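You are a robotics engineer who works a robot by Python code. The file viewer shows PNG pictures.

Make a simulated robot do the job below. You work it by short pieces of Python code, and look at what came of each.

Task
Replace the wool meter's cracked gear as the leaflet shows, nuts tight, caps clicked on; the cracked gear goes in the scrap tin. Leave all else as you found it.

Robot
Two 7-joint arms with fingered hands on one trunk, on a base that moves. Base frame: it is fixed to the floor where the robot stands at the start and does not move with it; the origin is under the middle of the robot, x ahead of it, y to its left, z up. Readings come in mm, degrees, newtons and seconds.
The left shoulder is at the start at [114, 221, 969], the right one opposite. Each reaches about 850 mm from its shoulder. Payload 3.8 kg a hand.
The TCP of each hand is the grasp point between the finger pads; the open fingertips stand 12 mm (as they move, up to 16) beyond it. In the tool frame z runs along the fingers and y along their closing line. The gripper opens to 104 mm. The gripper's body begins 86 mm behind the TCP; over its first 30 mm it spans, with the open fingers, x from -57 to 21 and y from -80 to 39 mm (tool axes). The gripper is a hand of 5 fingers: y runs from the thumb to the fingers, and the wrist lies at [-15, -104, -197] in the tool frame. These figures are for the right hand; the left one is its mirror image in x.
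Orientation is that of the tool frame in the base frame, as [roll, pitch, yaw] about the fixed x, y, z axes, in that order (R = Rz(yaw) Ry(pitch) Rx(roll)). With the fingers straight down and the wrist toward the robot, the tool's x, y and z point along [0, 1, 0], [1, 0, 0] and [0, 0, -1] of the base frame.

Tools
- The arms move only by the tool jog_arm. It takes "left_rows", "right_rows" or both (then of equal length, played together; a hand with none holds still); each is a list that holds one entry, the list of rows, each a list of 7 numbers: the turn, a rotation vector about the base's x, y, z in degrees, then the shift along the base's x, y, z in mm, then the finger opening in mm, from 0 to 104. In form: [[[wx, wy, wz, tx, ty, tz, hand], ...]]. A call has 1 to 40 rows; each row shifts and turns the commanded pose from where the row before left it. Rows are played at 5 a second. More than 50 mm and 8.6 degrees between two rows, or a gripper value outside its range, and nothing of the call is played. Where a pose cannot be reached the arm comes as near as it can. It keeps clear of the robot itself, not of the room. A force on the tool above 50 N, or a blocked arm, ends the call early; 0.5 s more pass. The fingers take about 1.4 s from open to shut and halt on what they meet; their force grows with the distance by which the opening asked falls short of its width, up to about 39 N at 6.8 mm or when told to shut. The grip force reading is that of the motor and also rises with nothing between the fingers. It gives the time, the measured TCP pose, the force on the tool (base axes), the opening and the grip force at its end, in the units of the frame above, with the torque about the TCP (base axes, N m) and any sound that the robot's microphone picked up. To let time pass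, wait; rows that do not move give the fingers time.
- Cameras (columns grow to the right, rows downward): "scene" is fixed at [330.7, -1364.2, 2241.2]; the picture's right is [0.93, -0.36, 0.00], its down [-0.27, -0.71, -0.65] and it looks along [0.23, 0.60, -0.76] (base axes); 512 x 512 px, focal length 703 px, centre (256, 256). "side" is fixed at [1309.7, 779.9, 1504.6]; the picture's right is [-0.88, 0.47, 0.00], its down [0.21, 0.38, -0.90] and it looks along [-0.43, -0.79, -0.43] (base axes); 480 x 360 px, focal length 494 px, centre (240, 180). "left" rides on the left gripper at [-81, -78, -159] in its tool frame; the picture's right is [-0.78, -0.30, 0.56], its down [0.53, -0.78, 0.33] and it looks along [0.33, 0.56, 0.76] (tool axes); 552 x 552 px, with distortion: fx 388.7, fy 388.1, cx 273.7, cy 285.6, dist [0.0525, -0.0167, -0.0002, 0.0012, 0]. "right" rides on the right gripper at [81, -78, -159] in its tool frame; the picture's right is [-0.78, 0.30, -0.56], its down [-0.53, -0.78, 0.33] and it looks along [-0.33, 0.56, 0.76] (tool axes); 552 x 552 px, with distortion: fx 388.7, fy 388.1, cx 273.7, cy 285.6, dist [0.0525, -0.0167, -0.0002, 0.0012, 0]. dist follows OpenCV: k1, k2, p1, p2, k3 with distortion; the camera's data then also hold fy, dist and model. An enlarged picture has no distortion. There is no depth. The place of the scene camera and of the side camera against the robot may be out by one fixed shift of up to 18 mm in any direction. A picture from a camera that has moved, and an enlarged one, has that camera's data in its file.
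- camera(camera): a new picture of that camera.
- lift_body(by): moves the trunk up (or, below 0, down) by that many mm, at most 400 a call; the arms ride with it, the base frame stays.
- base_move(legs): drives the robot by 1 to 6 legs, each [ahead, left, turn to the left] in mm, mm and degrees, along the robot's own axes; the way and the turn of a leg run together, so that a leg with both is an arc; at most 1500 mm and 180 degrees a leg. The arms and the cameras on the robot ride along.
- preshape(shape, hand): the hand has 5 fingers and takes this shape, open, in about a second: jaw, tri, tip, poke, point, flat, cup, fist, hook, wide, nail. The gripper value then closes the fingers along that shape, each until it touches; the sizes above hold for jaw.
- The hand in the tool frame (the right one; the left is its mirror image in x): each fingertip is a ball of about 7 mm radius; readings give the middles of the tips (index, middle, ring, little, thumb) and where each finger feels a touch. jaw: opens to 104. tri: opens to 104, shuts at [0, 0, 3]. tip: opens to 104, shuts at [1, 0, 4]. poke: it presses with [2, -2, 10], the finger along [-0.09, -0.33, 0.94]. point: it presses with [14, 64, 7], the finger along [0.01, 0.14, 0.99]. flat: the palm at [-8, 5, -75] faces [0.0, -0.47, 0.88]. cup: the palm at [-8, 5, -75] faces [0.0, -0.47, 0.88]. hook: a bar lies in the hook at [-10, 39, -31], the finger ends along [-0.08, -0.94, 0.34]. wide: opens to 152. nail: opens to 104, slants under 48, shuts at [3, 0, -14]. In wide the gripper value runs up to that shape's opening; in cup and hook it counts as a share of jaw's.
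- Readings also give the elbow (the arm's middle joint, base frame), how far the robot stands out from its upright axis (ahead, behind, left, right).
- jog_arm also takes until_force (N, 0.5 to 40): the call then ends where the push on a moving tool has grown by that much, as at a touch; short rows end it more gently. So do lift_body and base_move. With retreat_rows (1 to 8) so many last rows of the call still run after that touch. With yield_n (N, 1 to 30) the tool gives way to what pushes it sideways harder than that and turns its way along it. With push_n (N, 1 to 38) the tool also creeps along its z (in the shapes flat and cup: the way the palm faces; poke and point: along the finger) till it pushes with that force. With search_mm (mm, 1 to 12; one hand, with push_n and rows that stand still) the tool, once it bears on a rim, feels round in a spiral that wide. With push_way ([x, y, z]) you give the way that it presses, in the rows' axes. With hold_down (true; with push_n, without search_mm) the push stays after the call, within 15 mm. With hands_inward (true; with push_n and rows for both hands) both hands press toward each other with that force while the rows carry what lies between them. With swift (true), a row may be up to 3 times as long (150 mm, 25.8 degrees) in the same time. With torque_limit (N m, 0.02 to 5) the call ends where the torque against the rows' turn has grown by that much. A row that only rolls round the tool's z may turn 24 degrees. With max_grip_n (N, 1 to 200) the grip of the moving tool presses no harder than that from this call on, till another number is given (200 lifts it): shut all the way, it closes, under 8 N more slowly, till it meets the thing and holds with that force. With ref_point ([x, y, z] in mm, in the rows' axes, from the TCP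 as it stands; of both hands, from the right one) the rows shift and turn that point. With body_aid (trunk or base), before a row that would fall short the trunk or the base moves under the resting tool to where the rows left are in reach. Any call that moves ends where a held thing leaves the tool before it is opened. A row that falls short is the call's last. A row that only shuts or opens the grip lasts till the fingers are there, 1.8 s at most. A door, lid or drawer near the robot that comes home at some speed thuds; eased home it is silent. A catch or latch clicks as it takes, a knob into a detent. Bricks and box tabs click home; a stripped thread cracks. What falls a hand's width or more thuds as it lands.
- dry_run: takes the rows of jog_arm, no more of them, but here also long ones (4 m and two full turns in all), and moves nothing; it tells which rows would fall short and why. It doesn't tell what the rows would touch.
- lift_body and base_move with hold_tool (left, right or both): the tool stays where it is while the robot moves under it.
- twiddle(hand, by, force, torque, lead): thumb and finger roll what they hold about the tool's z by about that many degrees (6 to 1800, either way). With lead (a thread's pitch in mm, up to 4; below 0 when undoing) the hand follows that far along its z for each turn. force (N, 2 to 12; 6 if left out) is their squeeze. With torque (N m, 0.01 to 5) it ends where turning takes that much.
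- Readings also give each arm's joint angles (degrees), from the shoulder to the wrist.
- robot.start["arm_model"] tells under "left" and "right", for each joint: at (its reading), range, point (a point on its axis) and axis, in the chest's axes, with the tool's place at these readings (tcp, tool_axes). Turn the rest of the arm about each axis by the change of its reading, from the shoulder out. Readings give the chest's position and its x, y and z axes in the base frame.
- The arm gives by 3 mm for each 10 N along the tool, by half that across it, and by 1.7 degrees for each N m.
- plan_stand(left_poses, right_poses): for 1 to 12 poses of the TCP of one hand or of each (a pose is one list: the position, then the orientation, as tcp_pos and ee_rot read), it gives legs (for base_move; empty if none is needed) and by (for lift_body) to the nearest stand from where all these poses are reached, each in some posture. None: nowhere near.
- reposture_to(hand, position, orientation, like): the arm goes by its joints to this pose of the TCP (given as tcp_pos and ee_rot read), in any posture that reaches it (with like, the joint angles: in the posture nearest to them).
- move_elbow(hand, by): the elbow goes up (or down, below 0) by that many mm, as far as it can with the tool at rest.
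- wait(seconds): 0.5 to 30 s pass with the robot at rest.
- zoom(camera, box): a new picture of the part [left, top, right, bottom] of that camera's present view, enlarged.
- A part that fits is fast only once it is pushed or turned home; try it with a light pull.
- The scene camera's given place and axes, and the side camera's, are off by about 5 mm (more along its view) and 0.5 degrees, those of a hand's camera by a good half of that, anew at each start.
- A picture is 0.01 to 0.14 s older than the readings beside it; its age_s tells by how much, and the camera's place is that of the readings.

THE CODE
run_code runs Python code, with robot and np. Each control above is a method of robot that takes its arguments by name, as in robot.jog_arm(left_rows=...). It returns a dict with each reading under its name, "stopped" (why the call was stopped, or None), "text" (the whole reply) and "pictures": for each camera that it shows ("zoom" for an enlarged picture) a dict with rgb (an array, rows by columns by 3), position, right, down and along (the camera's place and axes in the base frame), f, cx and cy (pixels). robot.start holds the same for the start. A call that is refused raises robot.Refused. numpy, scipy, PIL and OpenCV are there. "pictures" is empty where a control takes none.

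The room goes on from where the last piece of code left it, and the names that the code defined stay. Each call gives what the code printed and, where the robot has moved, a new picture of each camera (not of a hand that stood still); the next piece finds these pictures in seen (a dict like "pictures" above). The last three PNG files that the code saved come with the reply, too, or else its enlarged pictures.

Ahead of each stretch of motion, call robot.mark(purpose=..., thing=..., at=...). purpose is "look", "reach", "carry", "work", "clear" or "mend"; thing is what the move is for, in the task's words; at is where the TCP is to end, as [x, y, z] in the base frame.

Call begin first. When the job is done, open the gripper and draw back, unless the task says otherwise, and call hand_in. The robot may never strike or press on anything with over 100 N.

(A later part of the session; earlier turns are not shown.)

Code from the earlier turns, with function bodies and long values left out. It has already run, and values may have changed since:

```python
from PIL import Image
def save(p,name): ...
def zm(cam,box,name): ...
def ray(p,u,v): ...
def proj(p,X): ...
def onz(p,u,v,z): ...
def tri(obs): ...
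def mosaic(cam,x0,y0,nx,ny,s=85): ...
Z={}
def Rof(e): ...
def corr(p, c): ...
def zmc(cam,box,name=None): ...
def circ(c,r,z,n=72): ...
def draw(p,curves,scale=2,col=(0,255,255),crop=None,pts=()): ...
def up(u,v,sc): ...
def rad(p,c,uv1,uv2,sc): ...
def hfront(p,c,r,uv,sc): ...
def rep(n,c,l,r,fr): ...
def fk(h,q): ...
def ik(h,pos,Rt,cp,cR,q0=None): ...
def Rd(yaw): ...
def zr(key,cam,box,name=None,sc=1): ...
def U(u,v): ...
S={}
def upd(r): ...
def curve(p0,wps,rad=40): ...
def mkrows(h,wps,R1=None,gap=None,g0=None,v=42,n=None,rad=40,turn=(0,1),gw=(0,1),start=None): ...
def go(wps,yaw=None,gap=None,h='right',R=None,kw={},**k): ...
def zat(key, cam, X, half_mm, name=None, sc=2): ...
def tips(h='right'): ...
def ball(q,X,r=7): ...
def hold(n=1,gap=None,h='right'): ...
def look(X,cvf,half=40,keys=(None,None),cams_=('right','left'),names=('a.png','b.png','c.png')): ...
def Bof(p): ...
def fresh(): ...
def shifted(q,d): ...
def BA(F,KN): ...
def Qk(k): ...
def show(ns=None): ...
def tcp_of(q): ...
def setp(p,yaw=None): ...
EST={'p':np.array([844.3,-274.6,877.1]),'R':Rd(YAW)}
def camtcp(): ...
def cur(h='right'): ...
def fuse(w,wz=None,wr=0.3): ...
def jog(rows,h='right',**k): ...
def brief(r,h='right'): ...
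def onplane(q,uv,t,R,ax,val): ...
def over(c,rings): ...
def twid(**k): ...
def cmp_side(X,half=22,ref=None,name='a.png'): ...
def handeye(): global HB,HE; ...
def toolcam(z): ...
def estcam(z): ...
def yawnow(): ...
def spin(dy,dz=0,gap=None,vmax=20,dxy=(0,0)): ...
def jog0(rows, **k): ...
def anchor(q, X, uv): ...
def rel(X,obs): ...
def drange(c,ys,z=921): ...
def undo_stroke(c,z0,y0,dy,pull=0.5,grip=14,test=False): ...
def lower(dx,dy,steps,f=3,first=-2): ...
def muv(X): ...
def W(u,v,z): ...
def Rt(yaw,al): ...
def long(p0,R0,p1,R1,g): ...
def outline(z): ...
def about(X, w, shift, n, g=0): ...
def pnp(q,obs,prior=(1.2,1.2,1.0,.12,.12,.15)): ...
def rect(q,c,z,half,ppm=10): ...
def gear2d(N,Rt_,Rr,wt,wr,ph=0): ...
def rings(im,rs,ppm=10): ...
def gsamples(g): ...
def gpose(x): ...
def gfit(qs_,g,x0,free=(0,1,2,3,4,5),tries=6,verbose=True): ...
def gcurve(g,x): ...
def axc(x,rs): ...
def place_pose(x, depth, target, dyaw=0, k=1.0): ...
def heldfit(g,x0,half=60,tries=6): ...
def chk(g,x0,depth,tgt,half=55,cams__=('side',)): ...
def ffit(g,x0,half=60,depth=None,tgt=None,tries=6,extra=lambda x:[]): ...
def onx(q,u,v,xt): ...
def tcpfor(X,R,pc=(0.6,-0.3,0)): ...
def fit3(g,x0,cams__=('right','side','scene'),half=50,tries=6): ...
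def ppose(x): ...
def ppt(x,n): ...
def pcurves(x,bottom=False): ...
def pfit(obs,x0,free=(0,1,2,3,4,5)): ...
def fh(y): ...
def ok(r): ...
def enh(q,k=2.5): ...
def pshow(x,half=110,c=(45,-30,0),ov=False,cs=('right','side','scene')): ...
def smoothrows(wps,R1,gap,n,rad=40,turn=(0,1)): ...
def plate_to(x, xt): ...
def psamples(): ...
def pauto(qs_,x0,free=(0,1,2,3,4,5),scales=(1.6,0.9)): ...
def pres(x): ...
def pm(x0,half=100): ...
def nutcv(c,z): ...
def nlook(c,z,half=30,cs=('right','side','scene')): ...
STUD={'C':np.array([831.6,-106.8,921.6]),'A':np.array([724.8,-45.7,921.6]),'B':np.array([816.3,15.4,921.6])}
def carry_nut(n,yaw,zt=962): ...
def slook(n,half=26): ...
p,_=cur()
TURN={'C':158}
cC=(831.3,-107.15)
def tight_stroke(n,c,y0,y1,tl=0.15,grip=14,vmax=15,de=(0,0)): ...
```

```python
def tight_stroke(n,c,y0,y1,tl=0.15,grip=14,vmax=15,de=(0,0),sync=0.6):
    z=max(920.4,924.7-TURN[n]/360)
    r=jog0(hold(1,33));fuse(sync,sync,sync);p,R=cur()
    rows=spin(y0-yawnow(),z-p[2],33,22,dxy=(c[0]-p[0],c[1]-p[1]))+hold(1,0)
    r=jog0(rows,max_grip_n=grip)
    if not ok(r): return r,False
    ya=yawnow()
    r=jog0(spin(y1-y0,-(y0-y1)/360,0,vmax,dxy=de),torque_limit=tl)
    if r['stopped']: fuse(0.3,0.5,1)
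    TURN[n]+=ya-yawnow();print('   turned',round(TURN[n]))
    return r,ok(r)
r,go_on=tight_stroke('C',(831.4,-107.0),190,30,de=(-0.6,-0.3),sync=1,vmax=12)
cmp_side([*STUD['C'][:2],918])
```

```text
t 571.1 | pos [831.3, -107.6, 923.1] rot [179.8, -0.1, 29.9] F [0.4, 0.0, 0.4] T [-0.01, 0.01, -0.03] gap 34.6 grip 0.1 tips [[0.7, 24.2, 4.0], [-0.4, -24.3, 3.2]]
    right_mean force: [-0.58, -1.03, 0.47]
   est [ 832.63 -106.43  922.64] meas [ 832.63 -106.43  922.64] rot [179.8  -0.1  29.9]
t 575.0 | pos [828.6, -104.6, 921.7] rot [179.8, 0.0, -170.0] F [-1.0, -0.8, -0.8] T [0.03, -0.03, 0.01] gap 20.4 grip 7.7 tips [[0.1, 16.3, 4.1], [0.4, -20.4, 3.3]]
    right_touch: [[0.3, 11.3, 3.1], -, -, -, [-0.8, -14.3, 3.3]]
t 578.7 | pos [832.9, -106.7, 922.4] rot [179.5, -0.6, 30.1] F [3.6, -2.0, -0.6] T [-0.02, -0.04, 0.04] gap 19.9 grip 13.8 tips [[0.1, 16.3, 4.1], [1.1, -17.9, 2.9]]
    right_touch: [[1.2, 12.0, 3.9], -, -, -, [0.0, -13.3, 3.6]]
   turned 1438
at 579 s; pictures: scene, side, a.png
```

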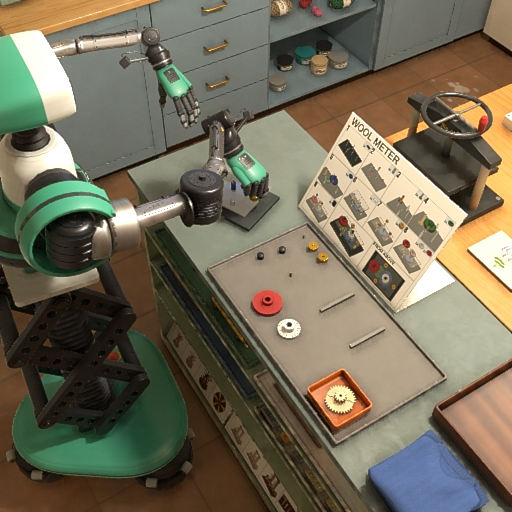

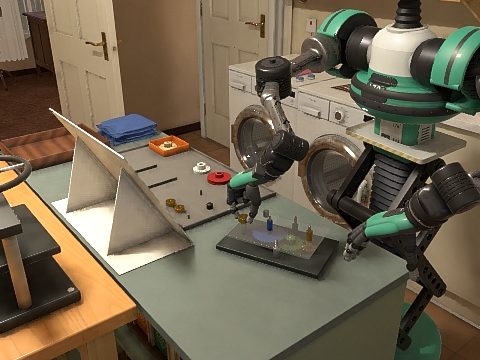

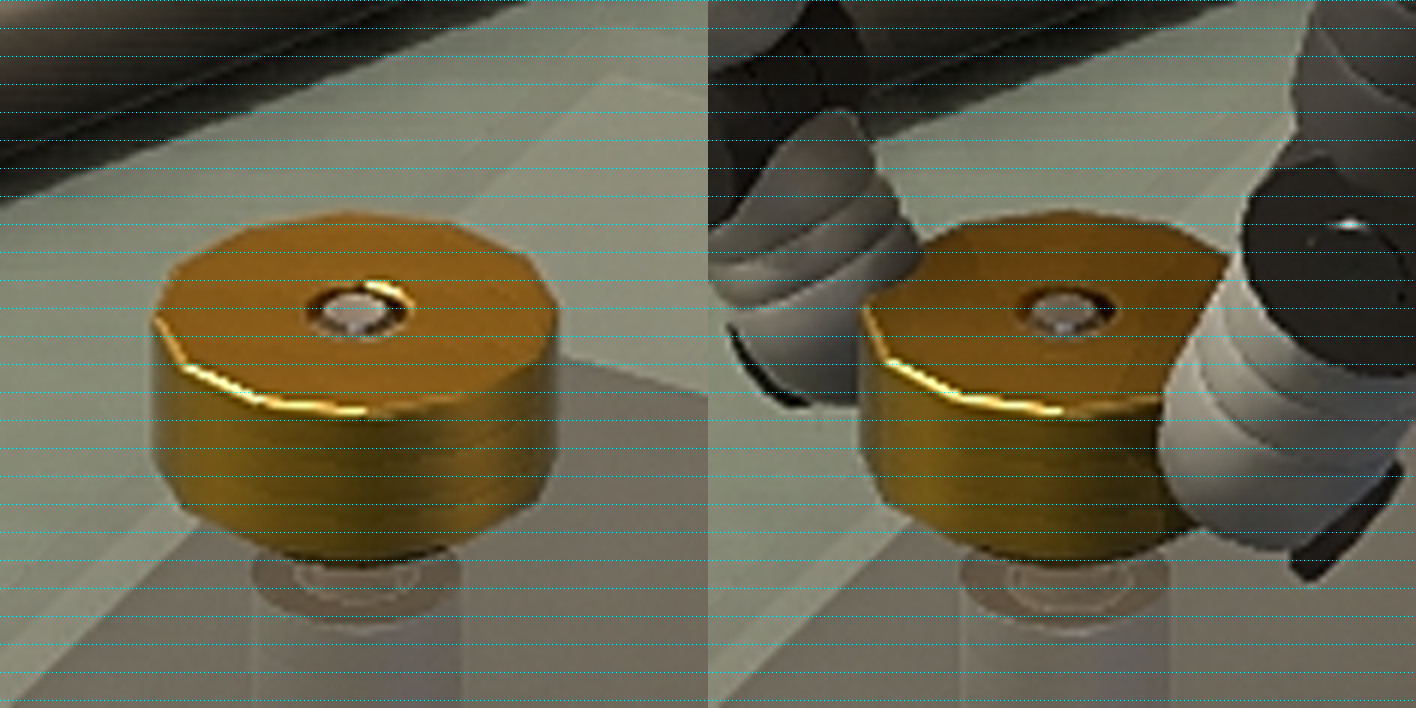

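```python
r,go_on=tight_stroke('C',(831.6,-107.0),120,30,tl=0.18,sync=0.5,vmax=6)
cmp_side([*STUD['C'][:2],918])
```

```text
t 581.0 | pos [833.4, -106.7, 922.1] rot [179.4, -0.8, 30.1] F [-0.3, -0.1, -0.6] T [0.01, 0.01, 0.0] gap 32.5 grip 0.1 tips [[-0.1, 23.6, 4.1], [0.2, -24.3, 2.8]]
    right_mean force: [0.14, -0.29, -0.16]
   est [ 832.33 -106.54  921.28] meas [ 833.86 -105.79  921.85] rot [179.6   -0.45  30.05]
t 584.1 | pos [829.0, -104.5, 920.4] rot [179.9, 0.2, 119.9] F [0.2, -0.1, 0.2] T [0.0, -0.02, 0.0] gap 23.9 grip 14.2 tips [[-0.3, 19.2, 3.3], [0.9, -15.9, 2.3]]
    right_touch: [[1.6, 13.7, 3.1], -, -, -, [0.4, -10.2, 1.6]]
t 589.2 | pos [829.1, -105.1, 921.1] rot [179.8, -0.6, 40.2] F [1.1, 0.7, -0.7] T [-0.03, 0.01, 0.11] gap 23.6 grip 14.2 tips [[2.0, 19.1, 3.9], [2.4, -16.2, 2.5]]
    right_touch: [[0.8, 14.5, 3.0], -, -, -, [2.5, -10.8, 3.4]]
    stopped in row 15 (right hand): the torque grew by the amount asked; the commanded pose is now the measured one
   est [ 830.7  -105.83  920.6 ] meas [ 829.79 -104.66  920.6 ] rot [179.8  -0.6  40.2]
   est [ 830.42 -105.48  920.6 ] meas [ 829.79 -104.66  920.6 ] rot [179.8  -0.6  40.2]
   turned 1518
at 589 s; pictures: scene, right, side, a.png
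```

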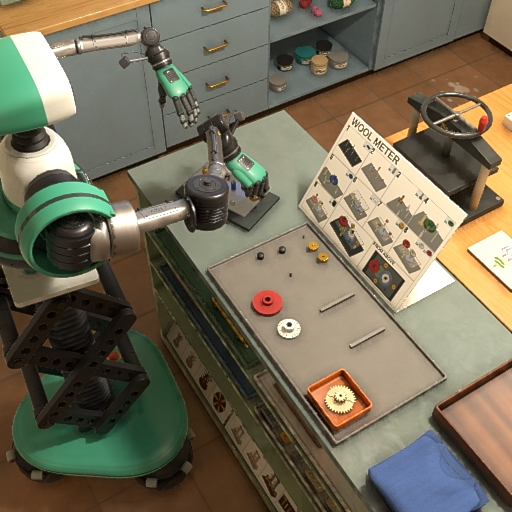

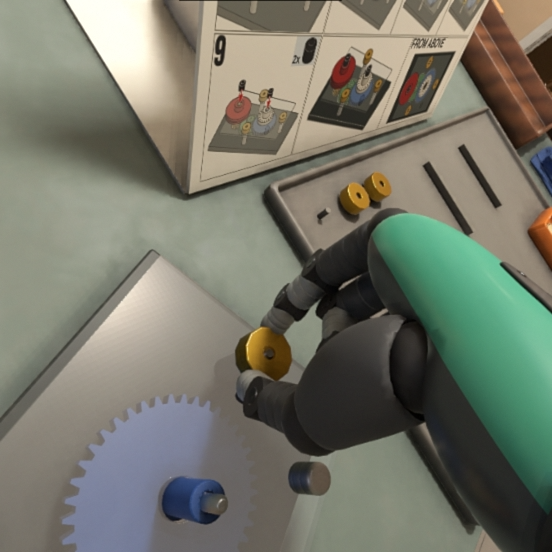

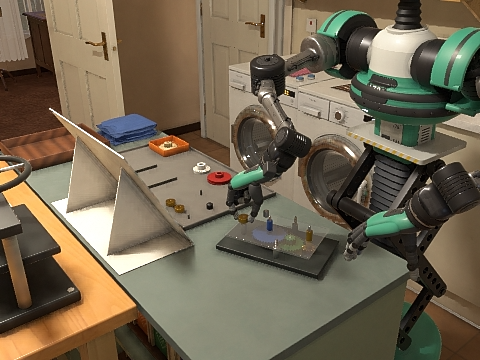

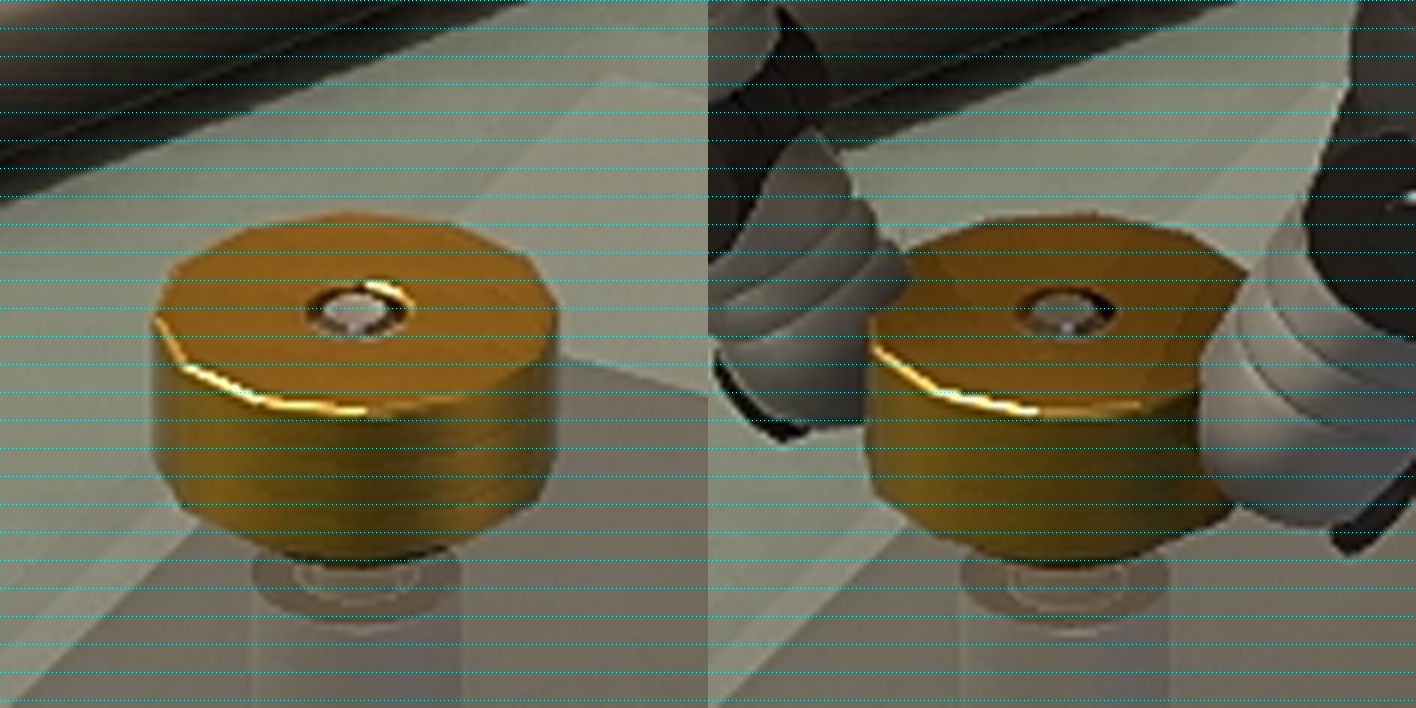

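```python
def nphase(n,name='a.png'):
    c=STUD[n];q=zat('tn','side',[c[0],c[1],918],22);return q
qa=nphase('C');ya=yawnow()
r=jog0([[0,0,-2.5,0,0,0,0]]*6+hold(2,0),torque_limit=0.15,max_grip_n=16)
qb=nphase('C');print(ya,S['right_ee_rot'])
Image.fromarray(np.hstack([draw(qa,[],2),draw(qb,[],2)])).save('a.png')
```

```text
t 592.0 | pos [829.6, -104.7, 921.1] rot [179.8, -1.0, 25.6] F [4.4, 0.1, 0.9] T [0.0, -0.06, 0.26] gap 22.7 grip 16.2 tips [[0.0, 19.3, 2.7], [0.9, -16.6, 3.8]]
    right_mean force: [4.65, 0.24, 0.74]
    right_touch: [[-1.2, 15.8, 3.0], -, -, -, [1.6, -11.0, 3.7]]
40.199999999999974 [179.8, -1.0, 25.6]
at 592 s; pictures: scene, right, side, a.png
```

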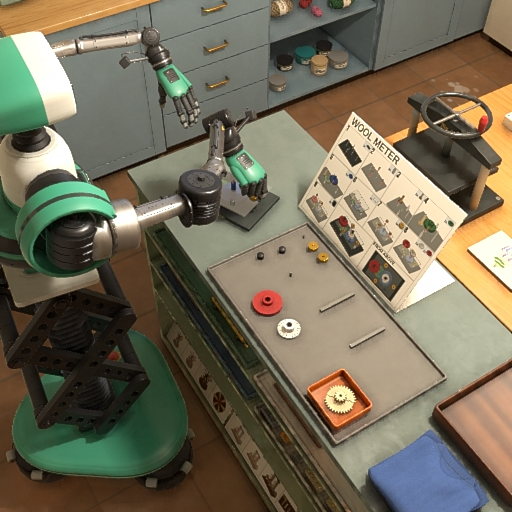

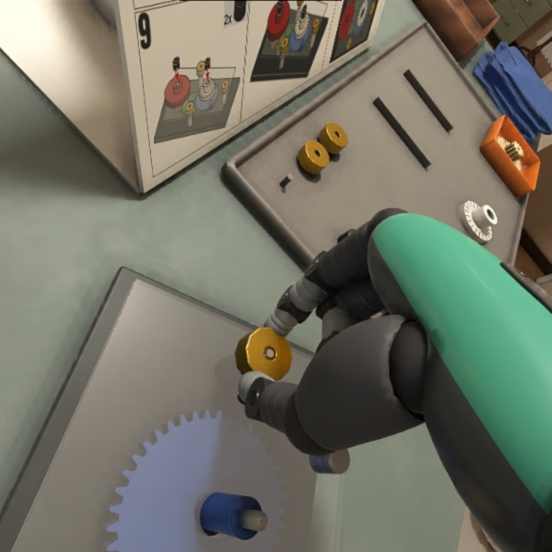

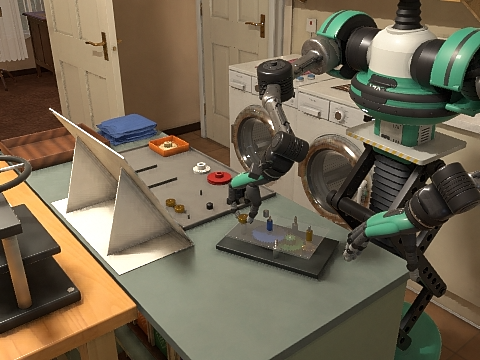

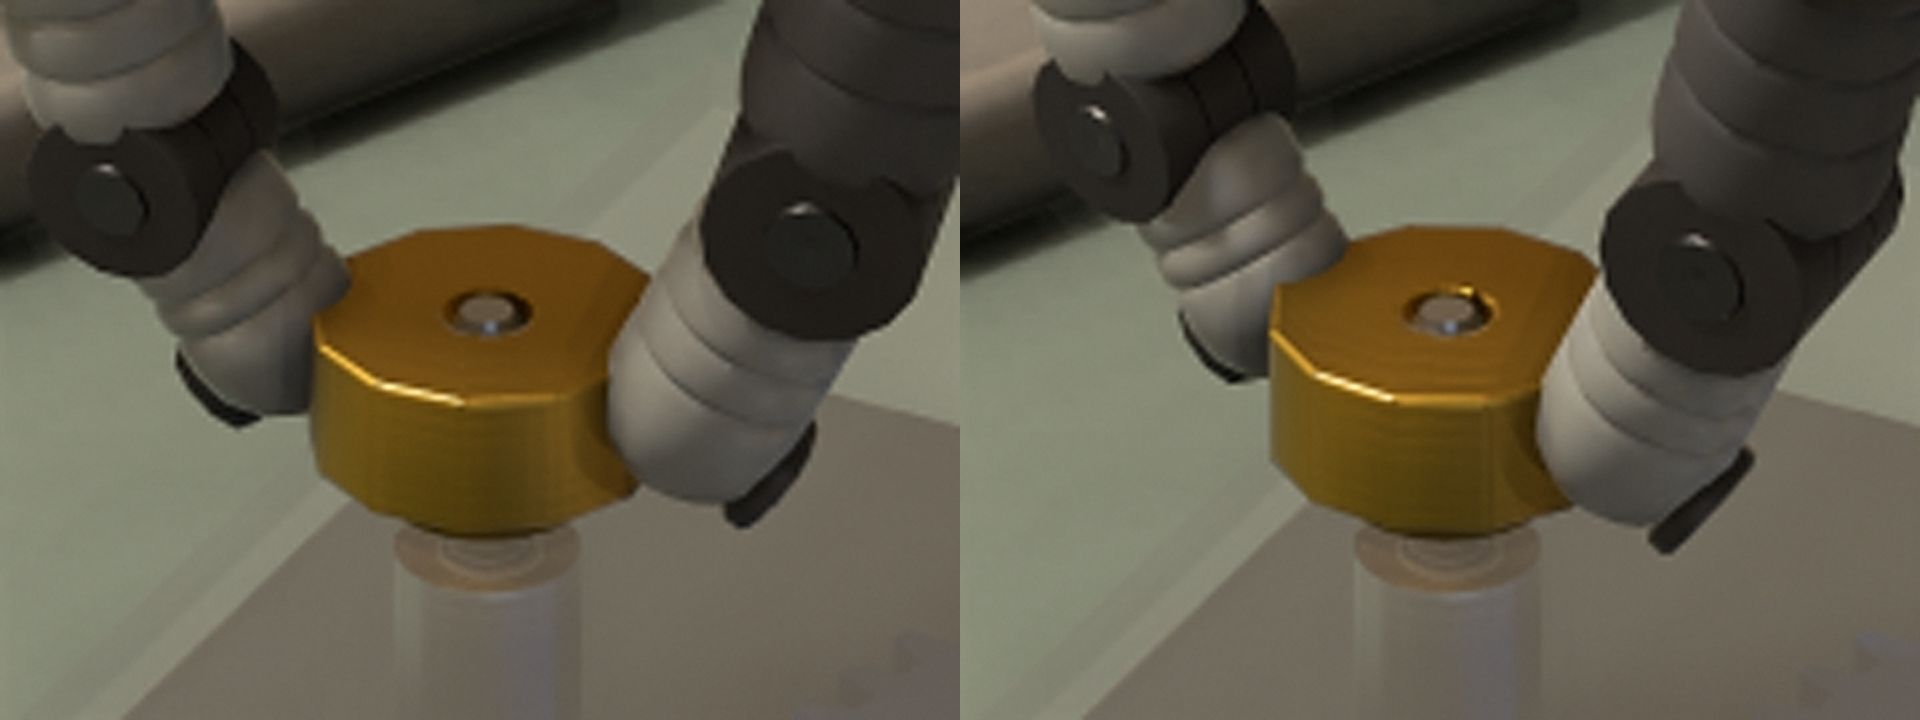

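```python
def fetch_nut(c,zt=958):
    p,_=cur();robot.mark(purpose='clear',thing='nut',at=[p[0],p[1],zt])
    jog0(hold(1,33));fuse(0.7,0.7,0.7);p,_=cur()
    T=tcpfor([c[0],c[1],896],Rd(99),(0.4,-0.6,0))
    robot.mark(purpose='reach',thing='nut',at=[T[0],T[1],879.6])
    r=go([[p[0],p[1],zt+8],[T[0],T[1],zt],T],99,35,rad=22,turn=(0.12,0.75))
    return nlook(c,881,cs=('right','side'))
qr,qi=fetch_nut([921.6,-294.6])
cmp_side([*STUD['C'][:2],918],name='c.png')
```

```text
t 594.4 | pos [828.9, -103.6, 921.1] rot [179.7, -1.0, 26.0] F [-0.1, -0.1, -0.9] T [0.02, 0.0, -0.01] gap 34.1 grip 0.1 tips [[0.1, 22.5, 4.1], [0.2, -24.0, 3.0]]
    right_mean force: [0.83, -0.28, 0.1]
   est [ 829.97 -104.23  920.97] meas [ 829.77 -103.69  921.13] rot [179.73  -0.88  25.76]
t 598.3 | pos [921.2, -294.6, 898.2] rot [-179.9, 0.5, 97.9] F [-0.5, -0.7, -0.1] T [-0.02, 0.02, 0.01] gap 36.3 grip 0.0 tips [[-0.4, 24.5, 4.5], [0.2, -24.8, 3.6]]
   est [ 921.88 -294.82  896.38] meas [ 920.75 -294.57  897.52] rot [-179.97    0.15   98.67]
at 598 s; pictures: scene, right, side, a.png, b.png, c.png
```

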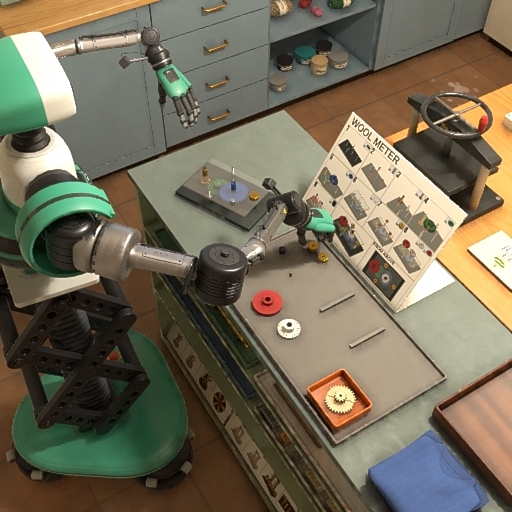

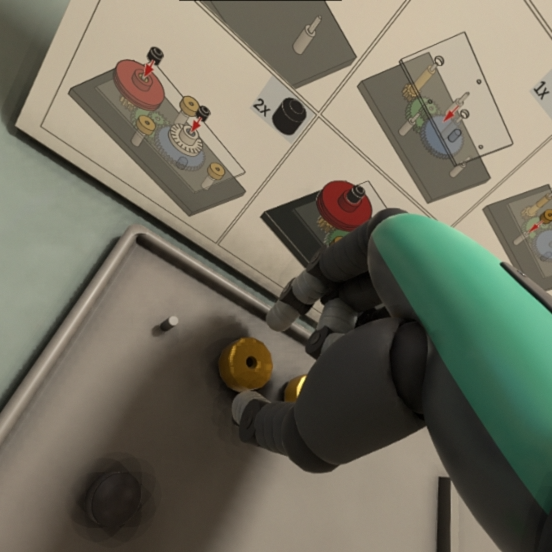

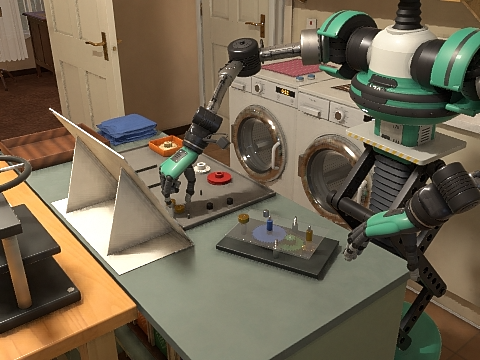

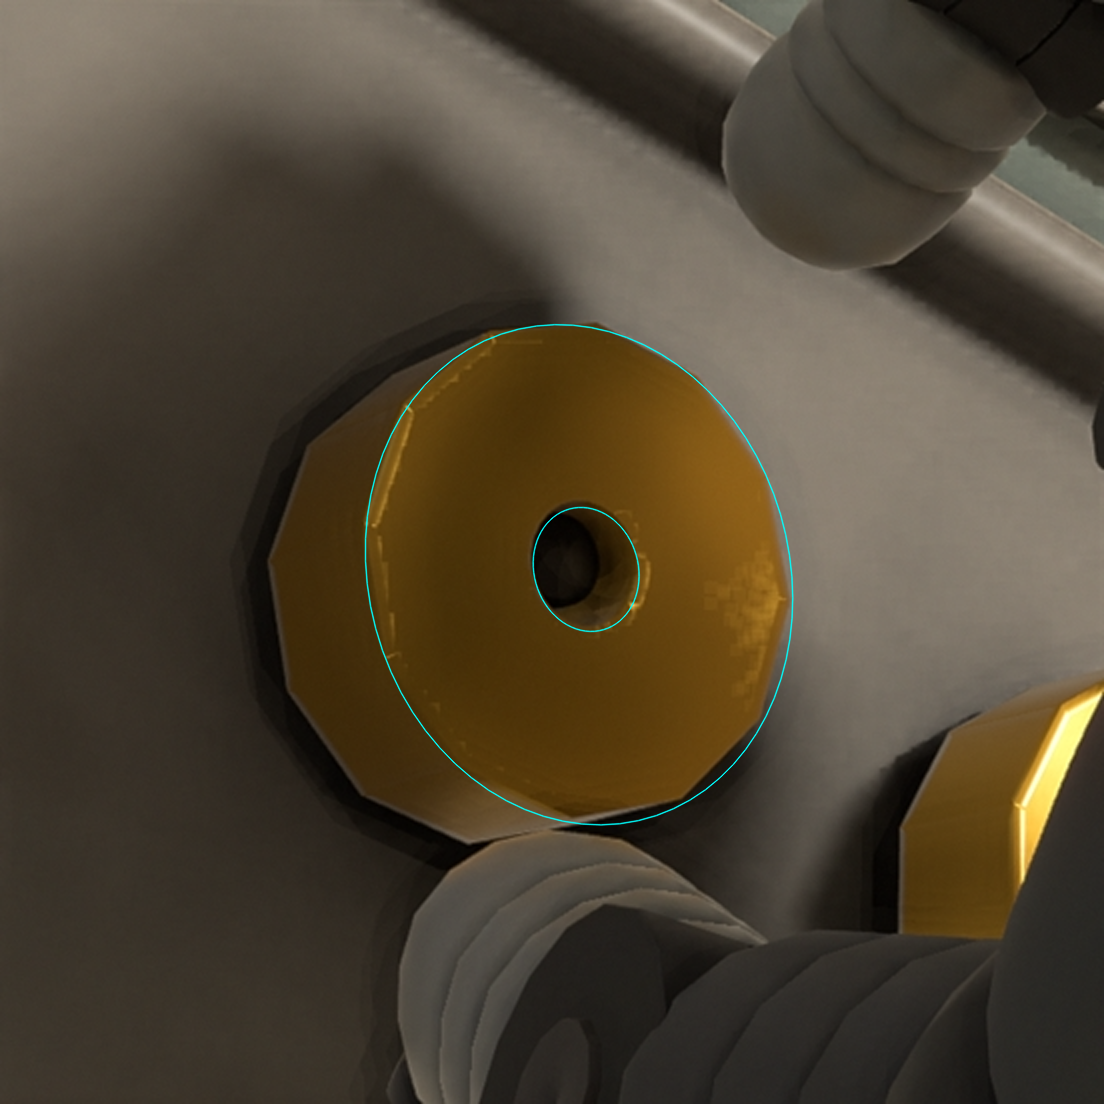

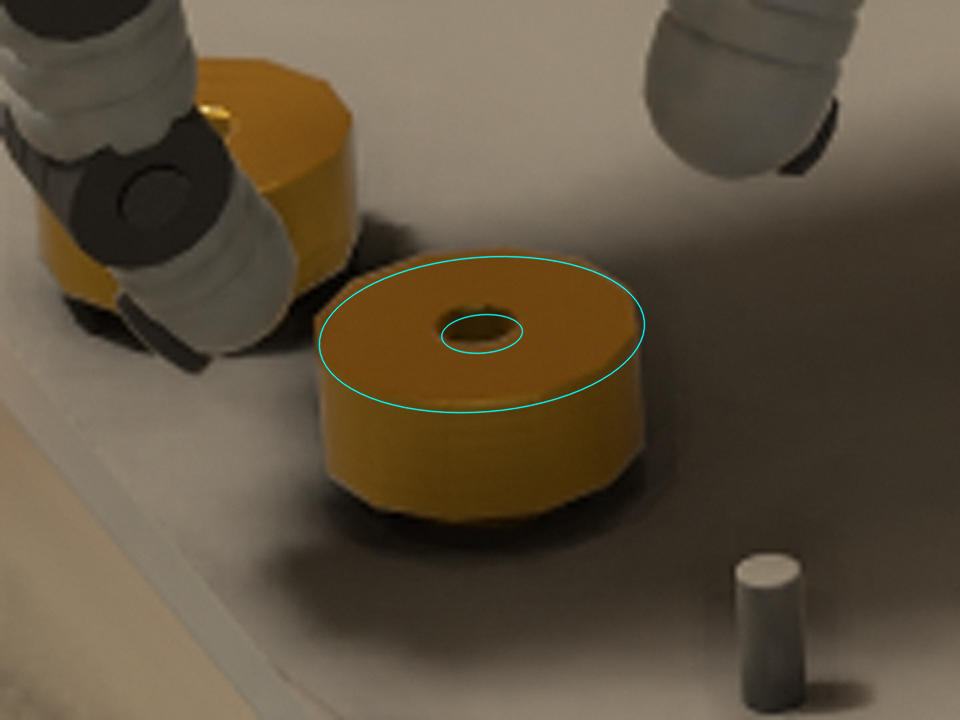

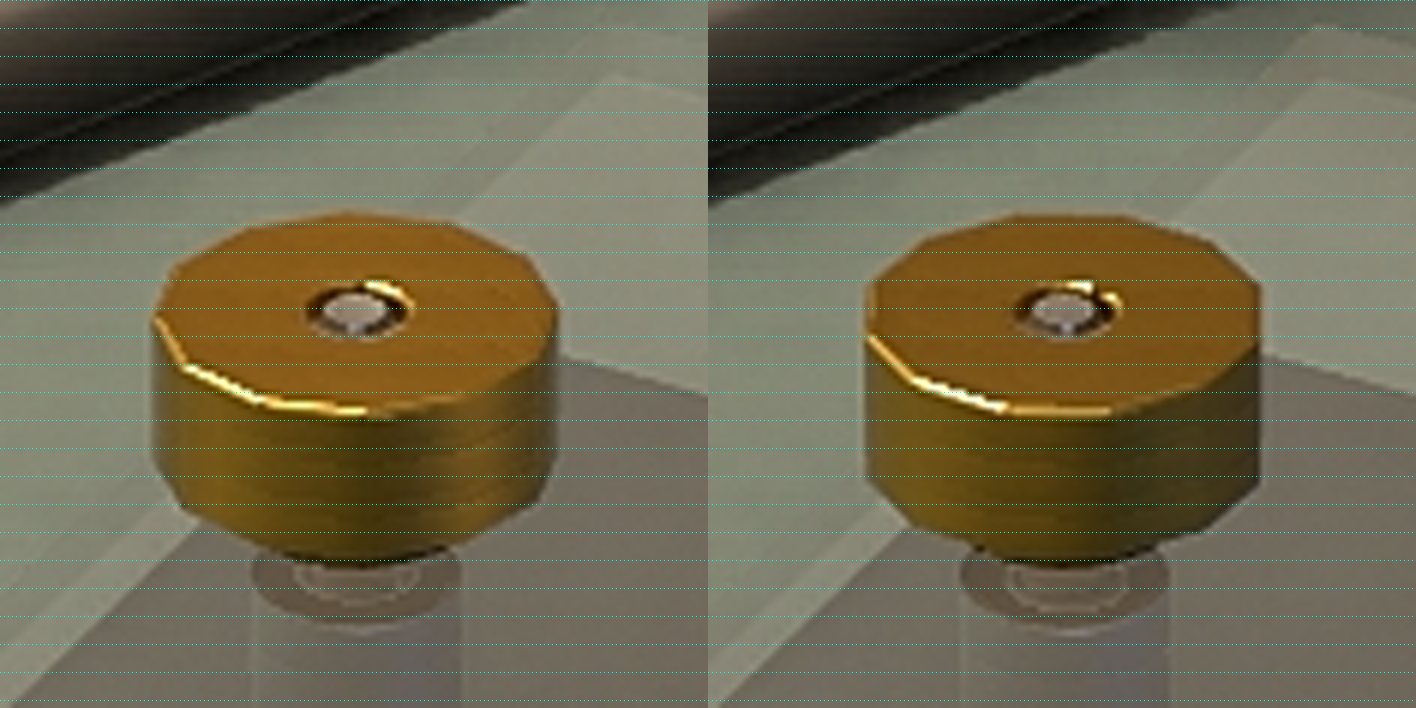

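```python
def grab_nut(uv,zfix=None):
    if zfix is not None: EST['p'][2]=zfix
    qr=estcam(Z['tright']);X=onz(qr,*U(*uv),880.7);t,R=cur();print(X,R.T@(X-t))
    T=tcpfor([X[0],X[1],879.5],R,(0.4,-0.6,0))
    r=go([T],R=Rd(99),gap=34,v=7,kw=dict(until_force=4))
    if ok(r): r=jog(hold(1,0),max_grip_n=14)
    return nlook(X,881,cs=('right','side'))
fuse(0,0,1)
qr,qi=grab_nut((586,566),897.6)
```

```text
est [ 921.88 -294.82  896.38] meas [ 920.75 -294.57  897.52] rot [-179.9    0.5   97.9]
[ 922.5  -295.23  880.7 ] [-0.35  0.59 16.9 ]
t 599.8 | pos [921.6, -297.2, 878.9] rot [179.9, 0.0, 98.9] F [0.1, 0.5, 0.0] T [0.01, 0.04, -0.01] gap 33.6 grip 0.1 tips [[-0.2, 23.1, 3.7], [0.2, -24.8, 3.6]]
   est [ 922.76 -295.53  879.2 ] meas [ 921.58 -295.47  878.29] rot [179.97   0.    98.97]
t 601.3 | pos [921.6, -297.0, 878.6] rot [179.9, 0.0, 99.0] F [0.9, 0.4, -0.1] T [0.0, -0.03, 0.0] gap 20.2 grip 14.3 tips [[1.0, 16.8, 3.7], [0.3, -16.4, 3.1]]
    right_mean force: [0.01, -0.19, 0.13]
    right_touch: [[0.8, 12.1, 4.7], -, -, -, [0.5, -11.6, 2.8]]
   est [ 922.46 -295.46  878.91] meas [ 921.59 -295.25  878.04] rot [179.95   0.    98.98]
at 601 s; pictures: scene, right, side, a.png, b.png
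```

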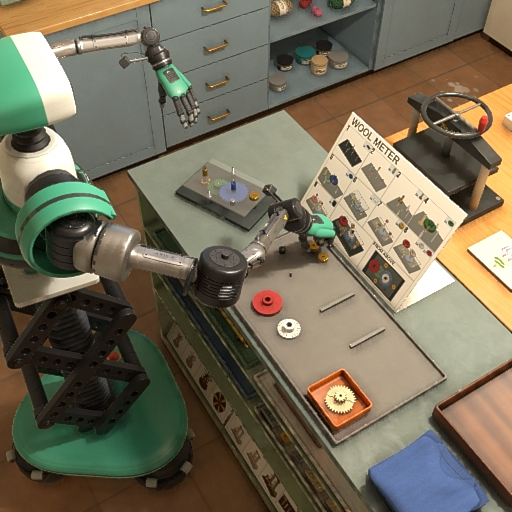

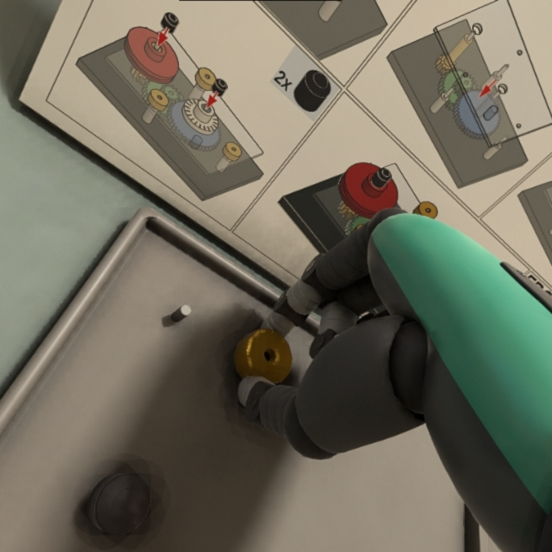

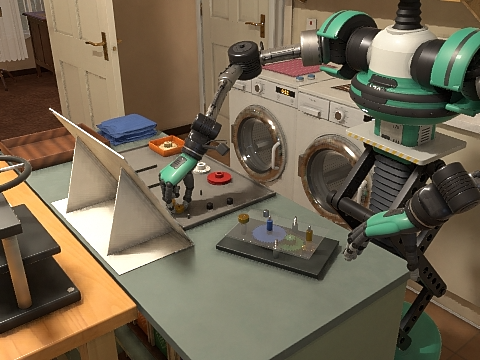

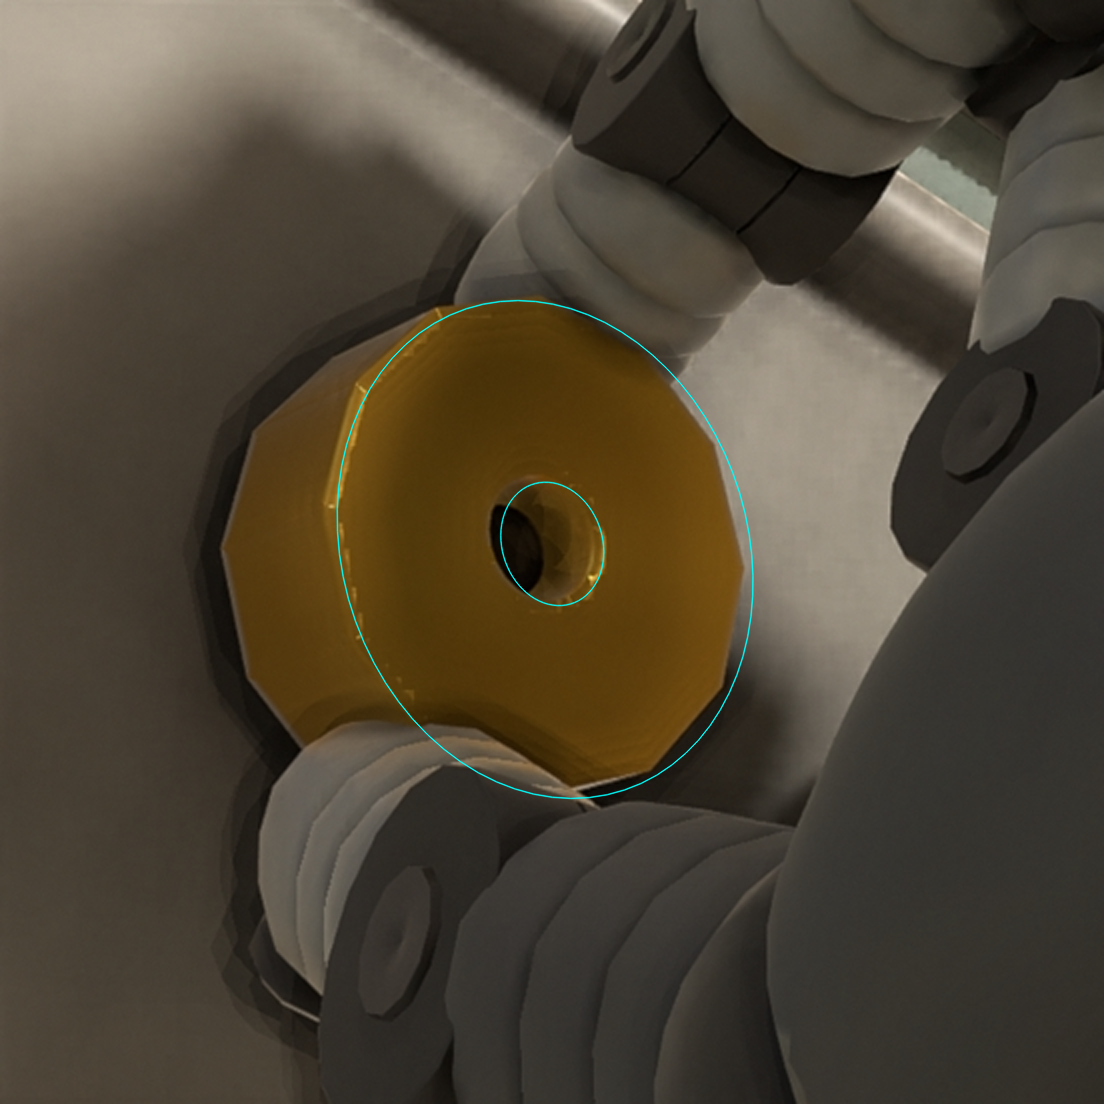

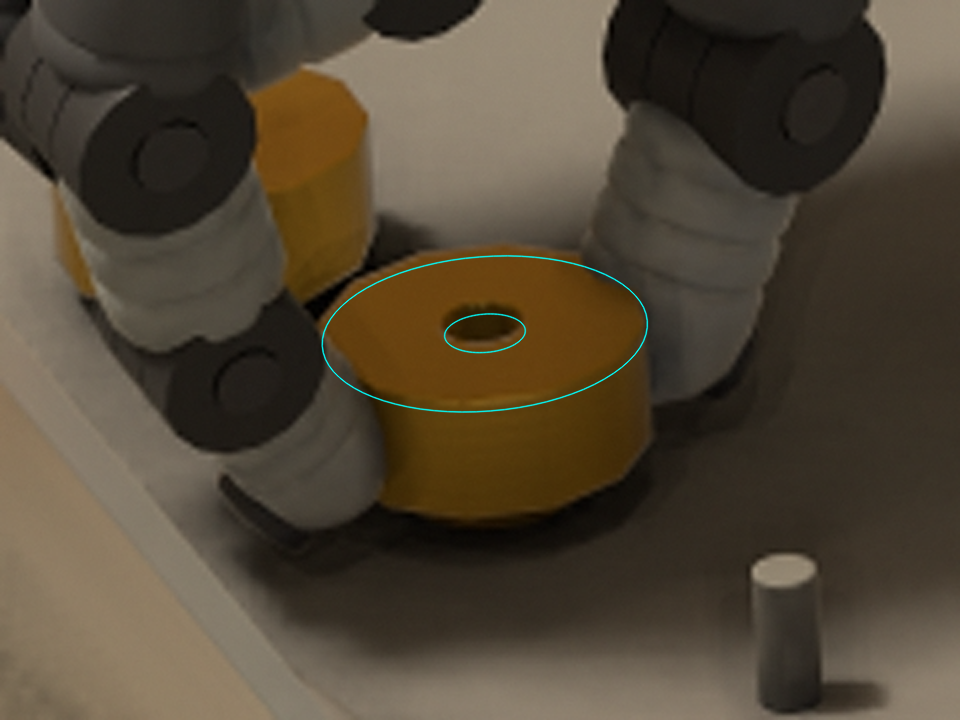

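```python
X=onz(qr,*U(545,539),880.9);t,R=cur();NT=R.T@(X-t);print(NT)
r=carry_nut('B',190,zt=968)
qr,qi,ql=slook('B')
```

```text
[ 0.65  0.1  -1.99]
t 602.6 | pos [923.0, -294.6, 895.1] rot [179.8, 0.0, 99.0] F [-0.4, -0.6, -0.4] T [0.01, -0.03, -0.01] gap 20.7 grip 14.3 tips [[1.0, 16.8, 3.7], [0.3, -16.4, 3.1]]
    right_touch: [[1.0, 12.7, 4.0], -, -, -, [0.2, -11.2, 3.2]]
   est [ 922.54 -295.29  894.94] meas [ 922.75 -294.78  895.02] rot [179.9    0.    98.99]
t 606.7 | pos [816.5, 14.4, 939.4] rot [-179.9, -0.3, -169.8] F [0.4, -0.2, -0.4] T [0.02, 0.0, -0.01] gap 20.8 grip 14.3 tips [[1.0, 16.8, 3.7], [0.3, -16.4, 3.1]]
    right_touch: [[0.9, 12.6, 3.8], -, -, -, [-0.5, -11.7, 3.4]]
   est [816.56  14.89 939.35] meas [815.36  13.31 938.9 ] rot [-179.97   -0.09 -169.94]
at 607 s; pictures: scene, right, side, a.png, b.png, c.png
```

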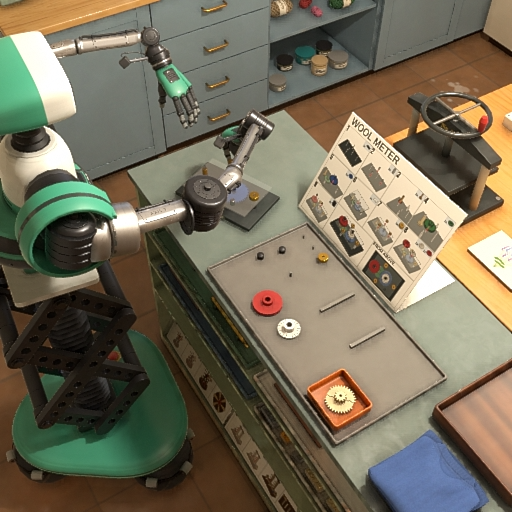

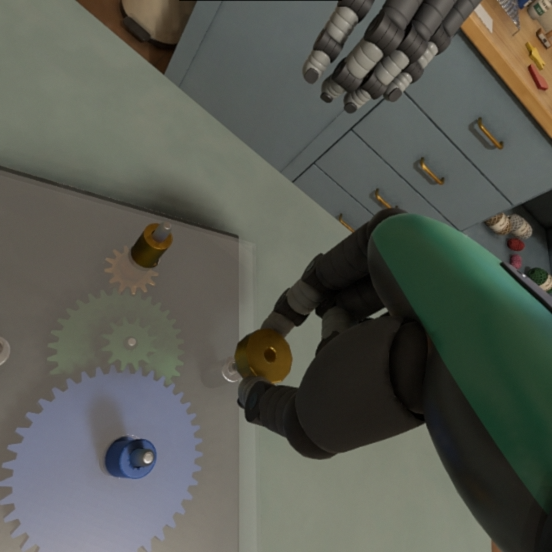

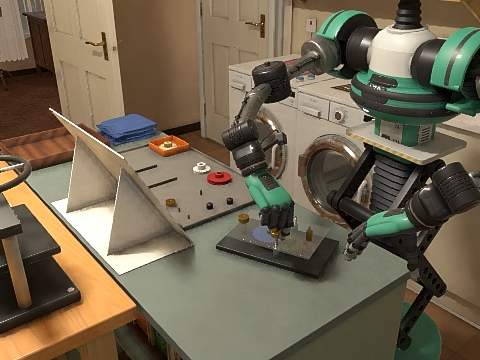

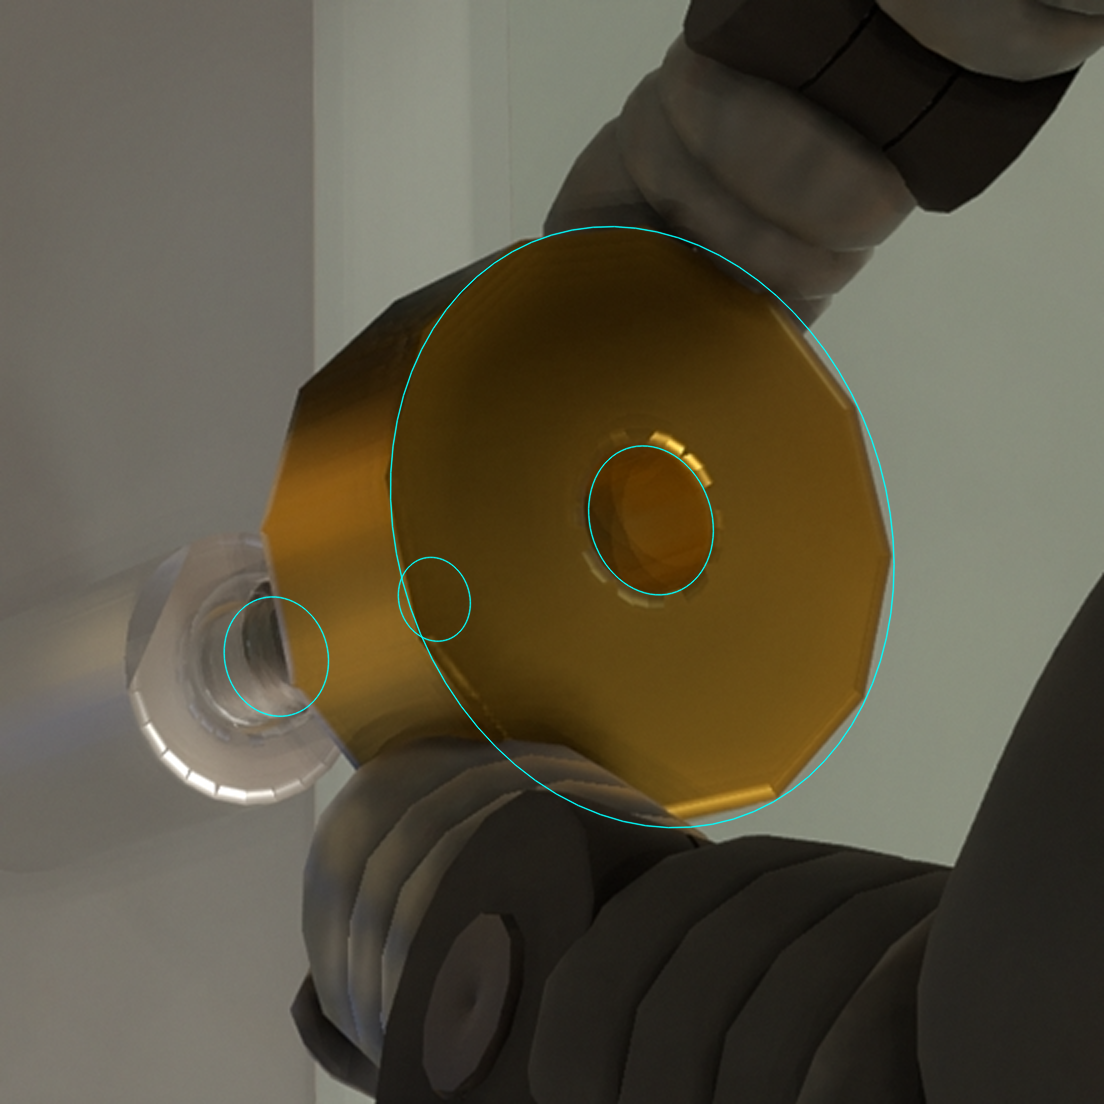

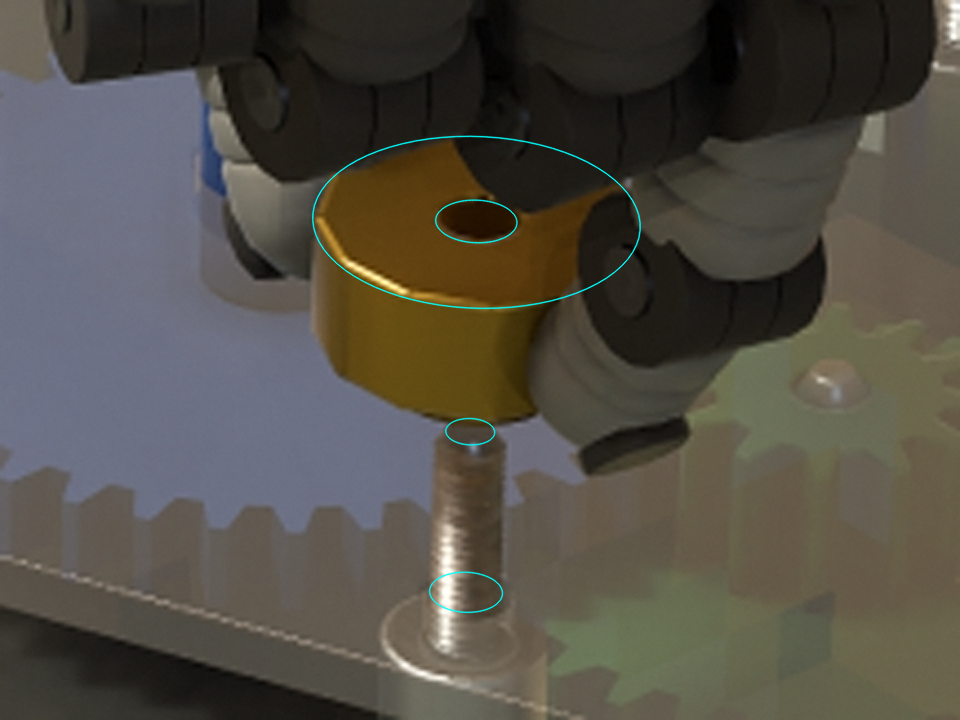

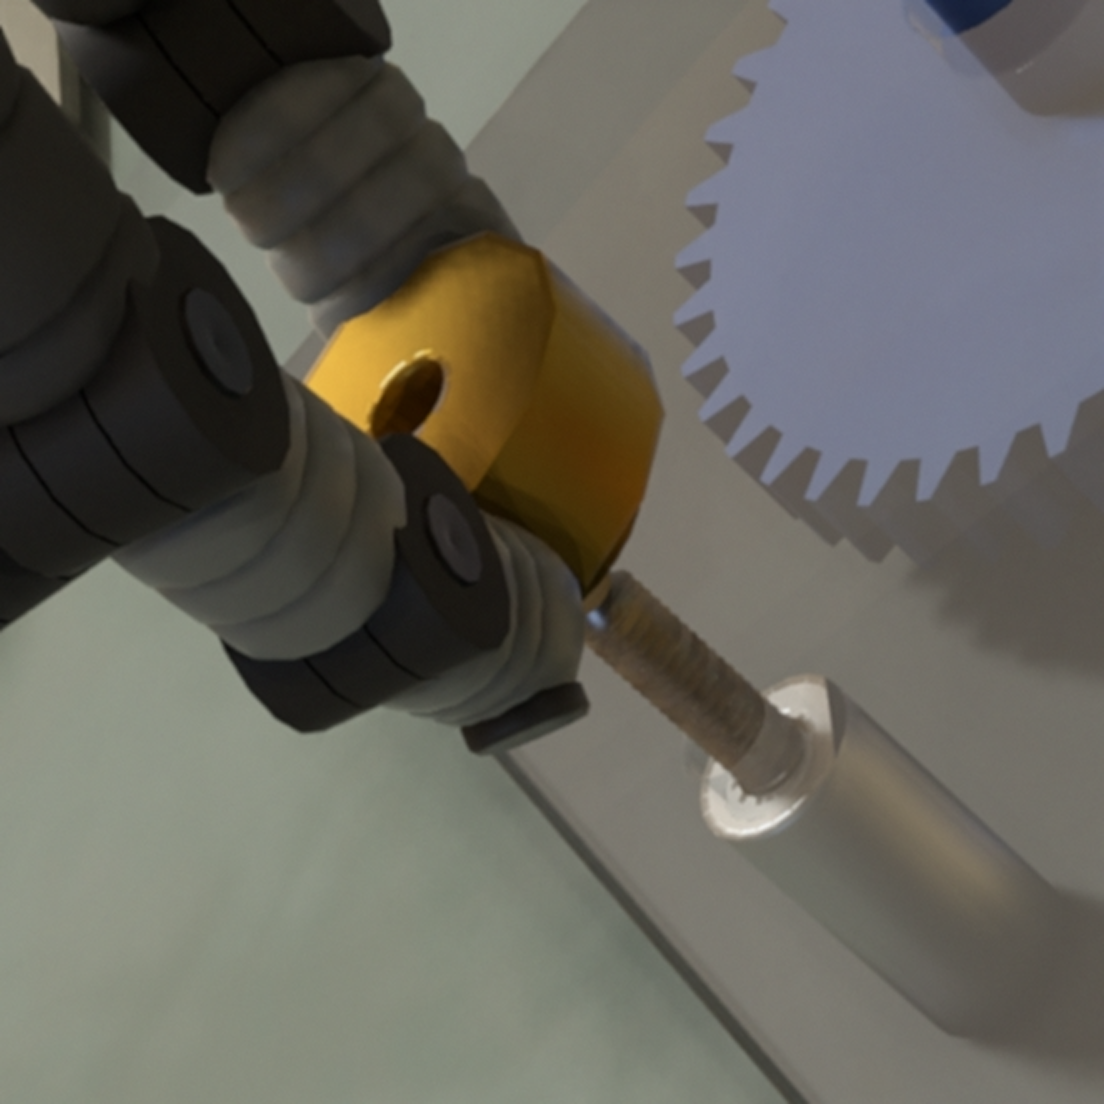

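```python
r=jog([[0,0,0,0.45,0.85,-1,0]]+[[0,0,0,0,0,-dz,0] for dz in(1.2,1.5,2,3,3,2,1.5,1.2,1,1,1)],until_force=3)
qr,qi,ql=slook('B')
```

```text
t 609.7 | pos [818.4, 15.4, 923.9] rot [-179.9, -0.2, -169.8] F [-0.3, -0.4, 1.5] T [0.06, -0.01, 0.02] gap 19.3 grip 14.1 tips [[1.0, 16.8, 3.7], [1.5, -16.6, 2.7]]
    right_touch: [[1.2, 12.9, 3.8], -, -, -, [-0.5, -12.1, 3.1]]
    stopped in row 12 (right hand): the force on the tool changed by as much as was asked; the commanded pose now lies on the row's line, as far along as the tool got
   est [817.32  14.55 923.53] meas [817.32  14.55 923.53] rot [-179.95   -0.12 -169.9 ]
at 610 s; pictures: scene, right, side, a.png, b.png, c.png
```

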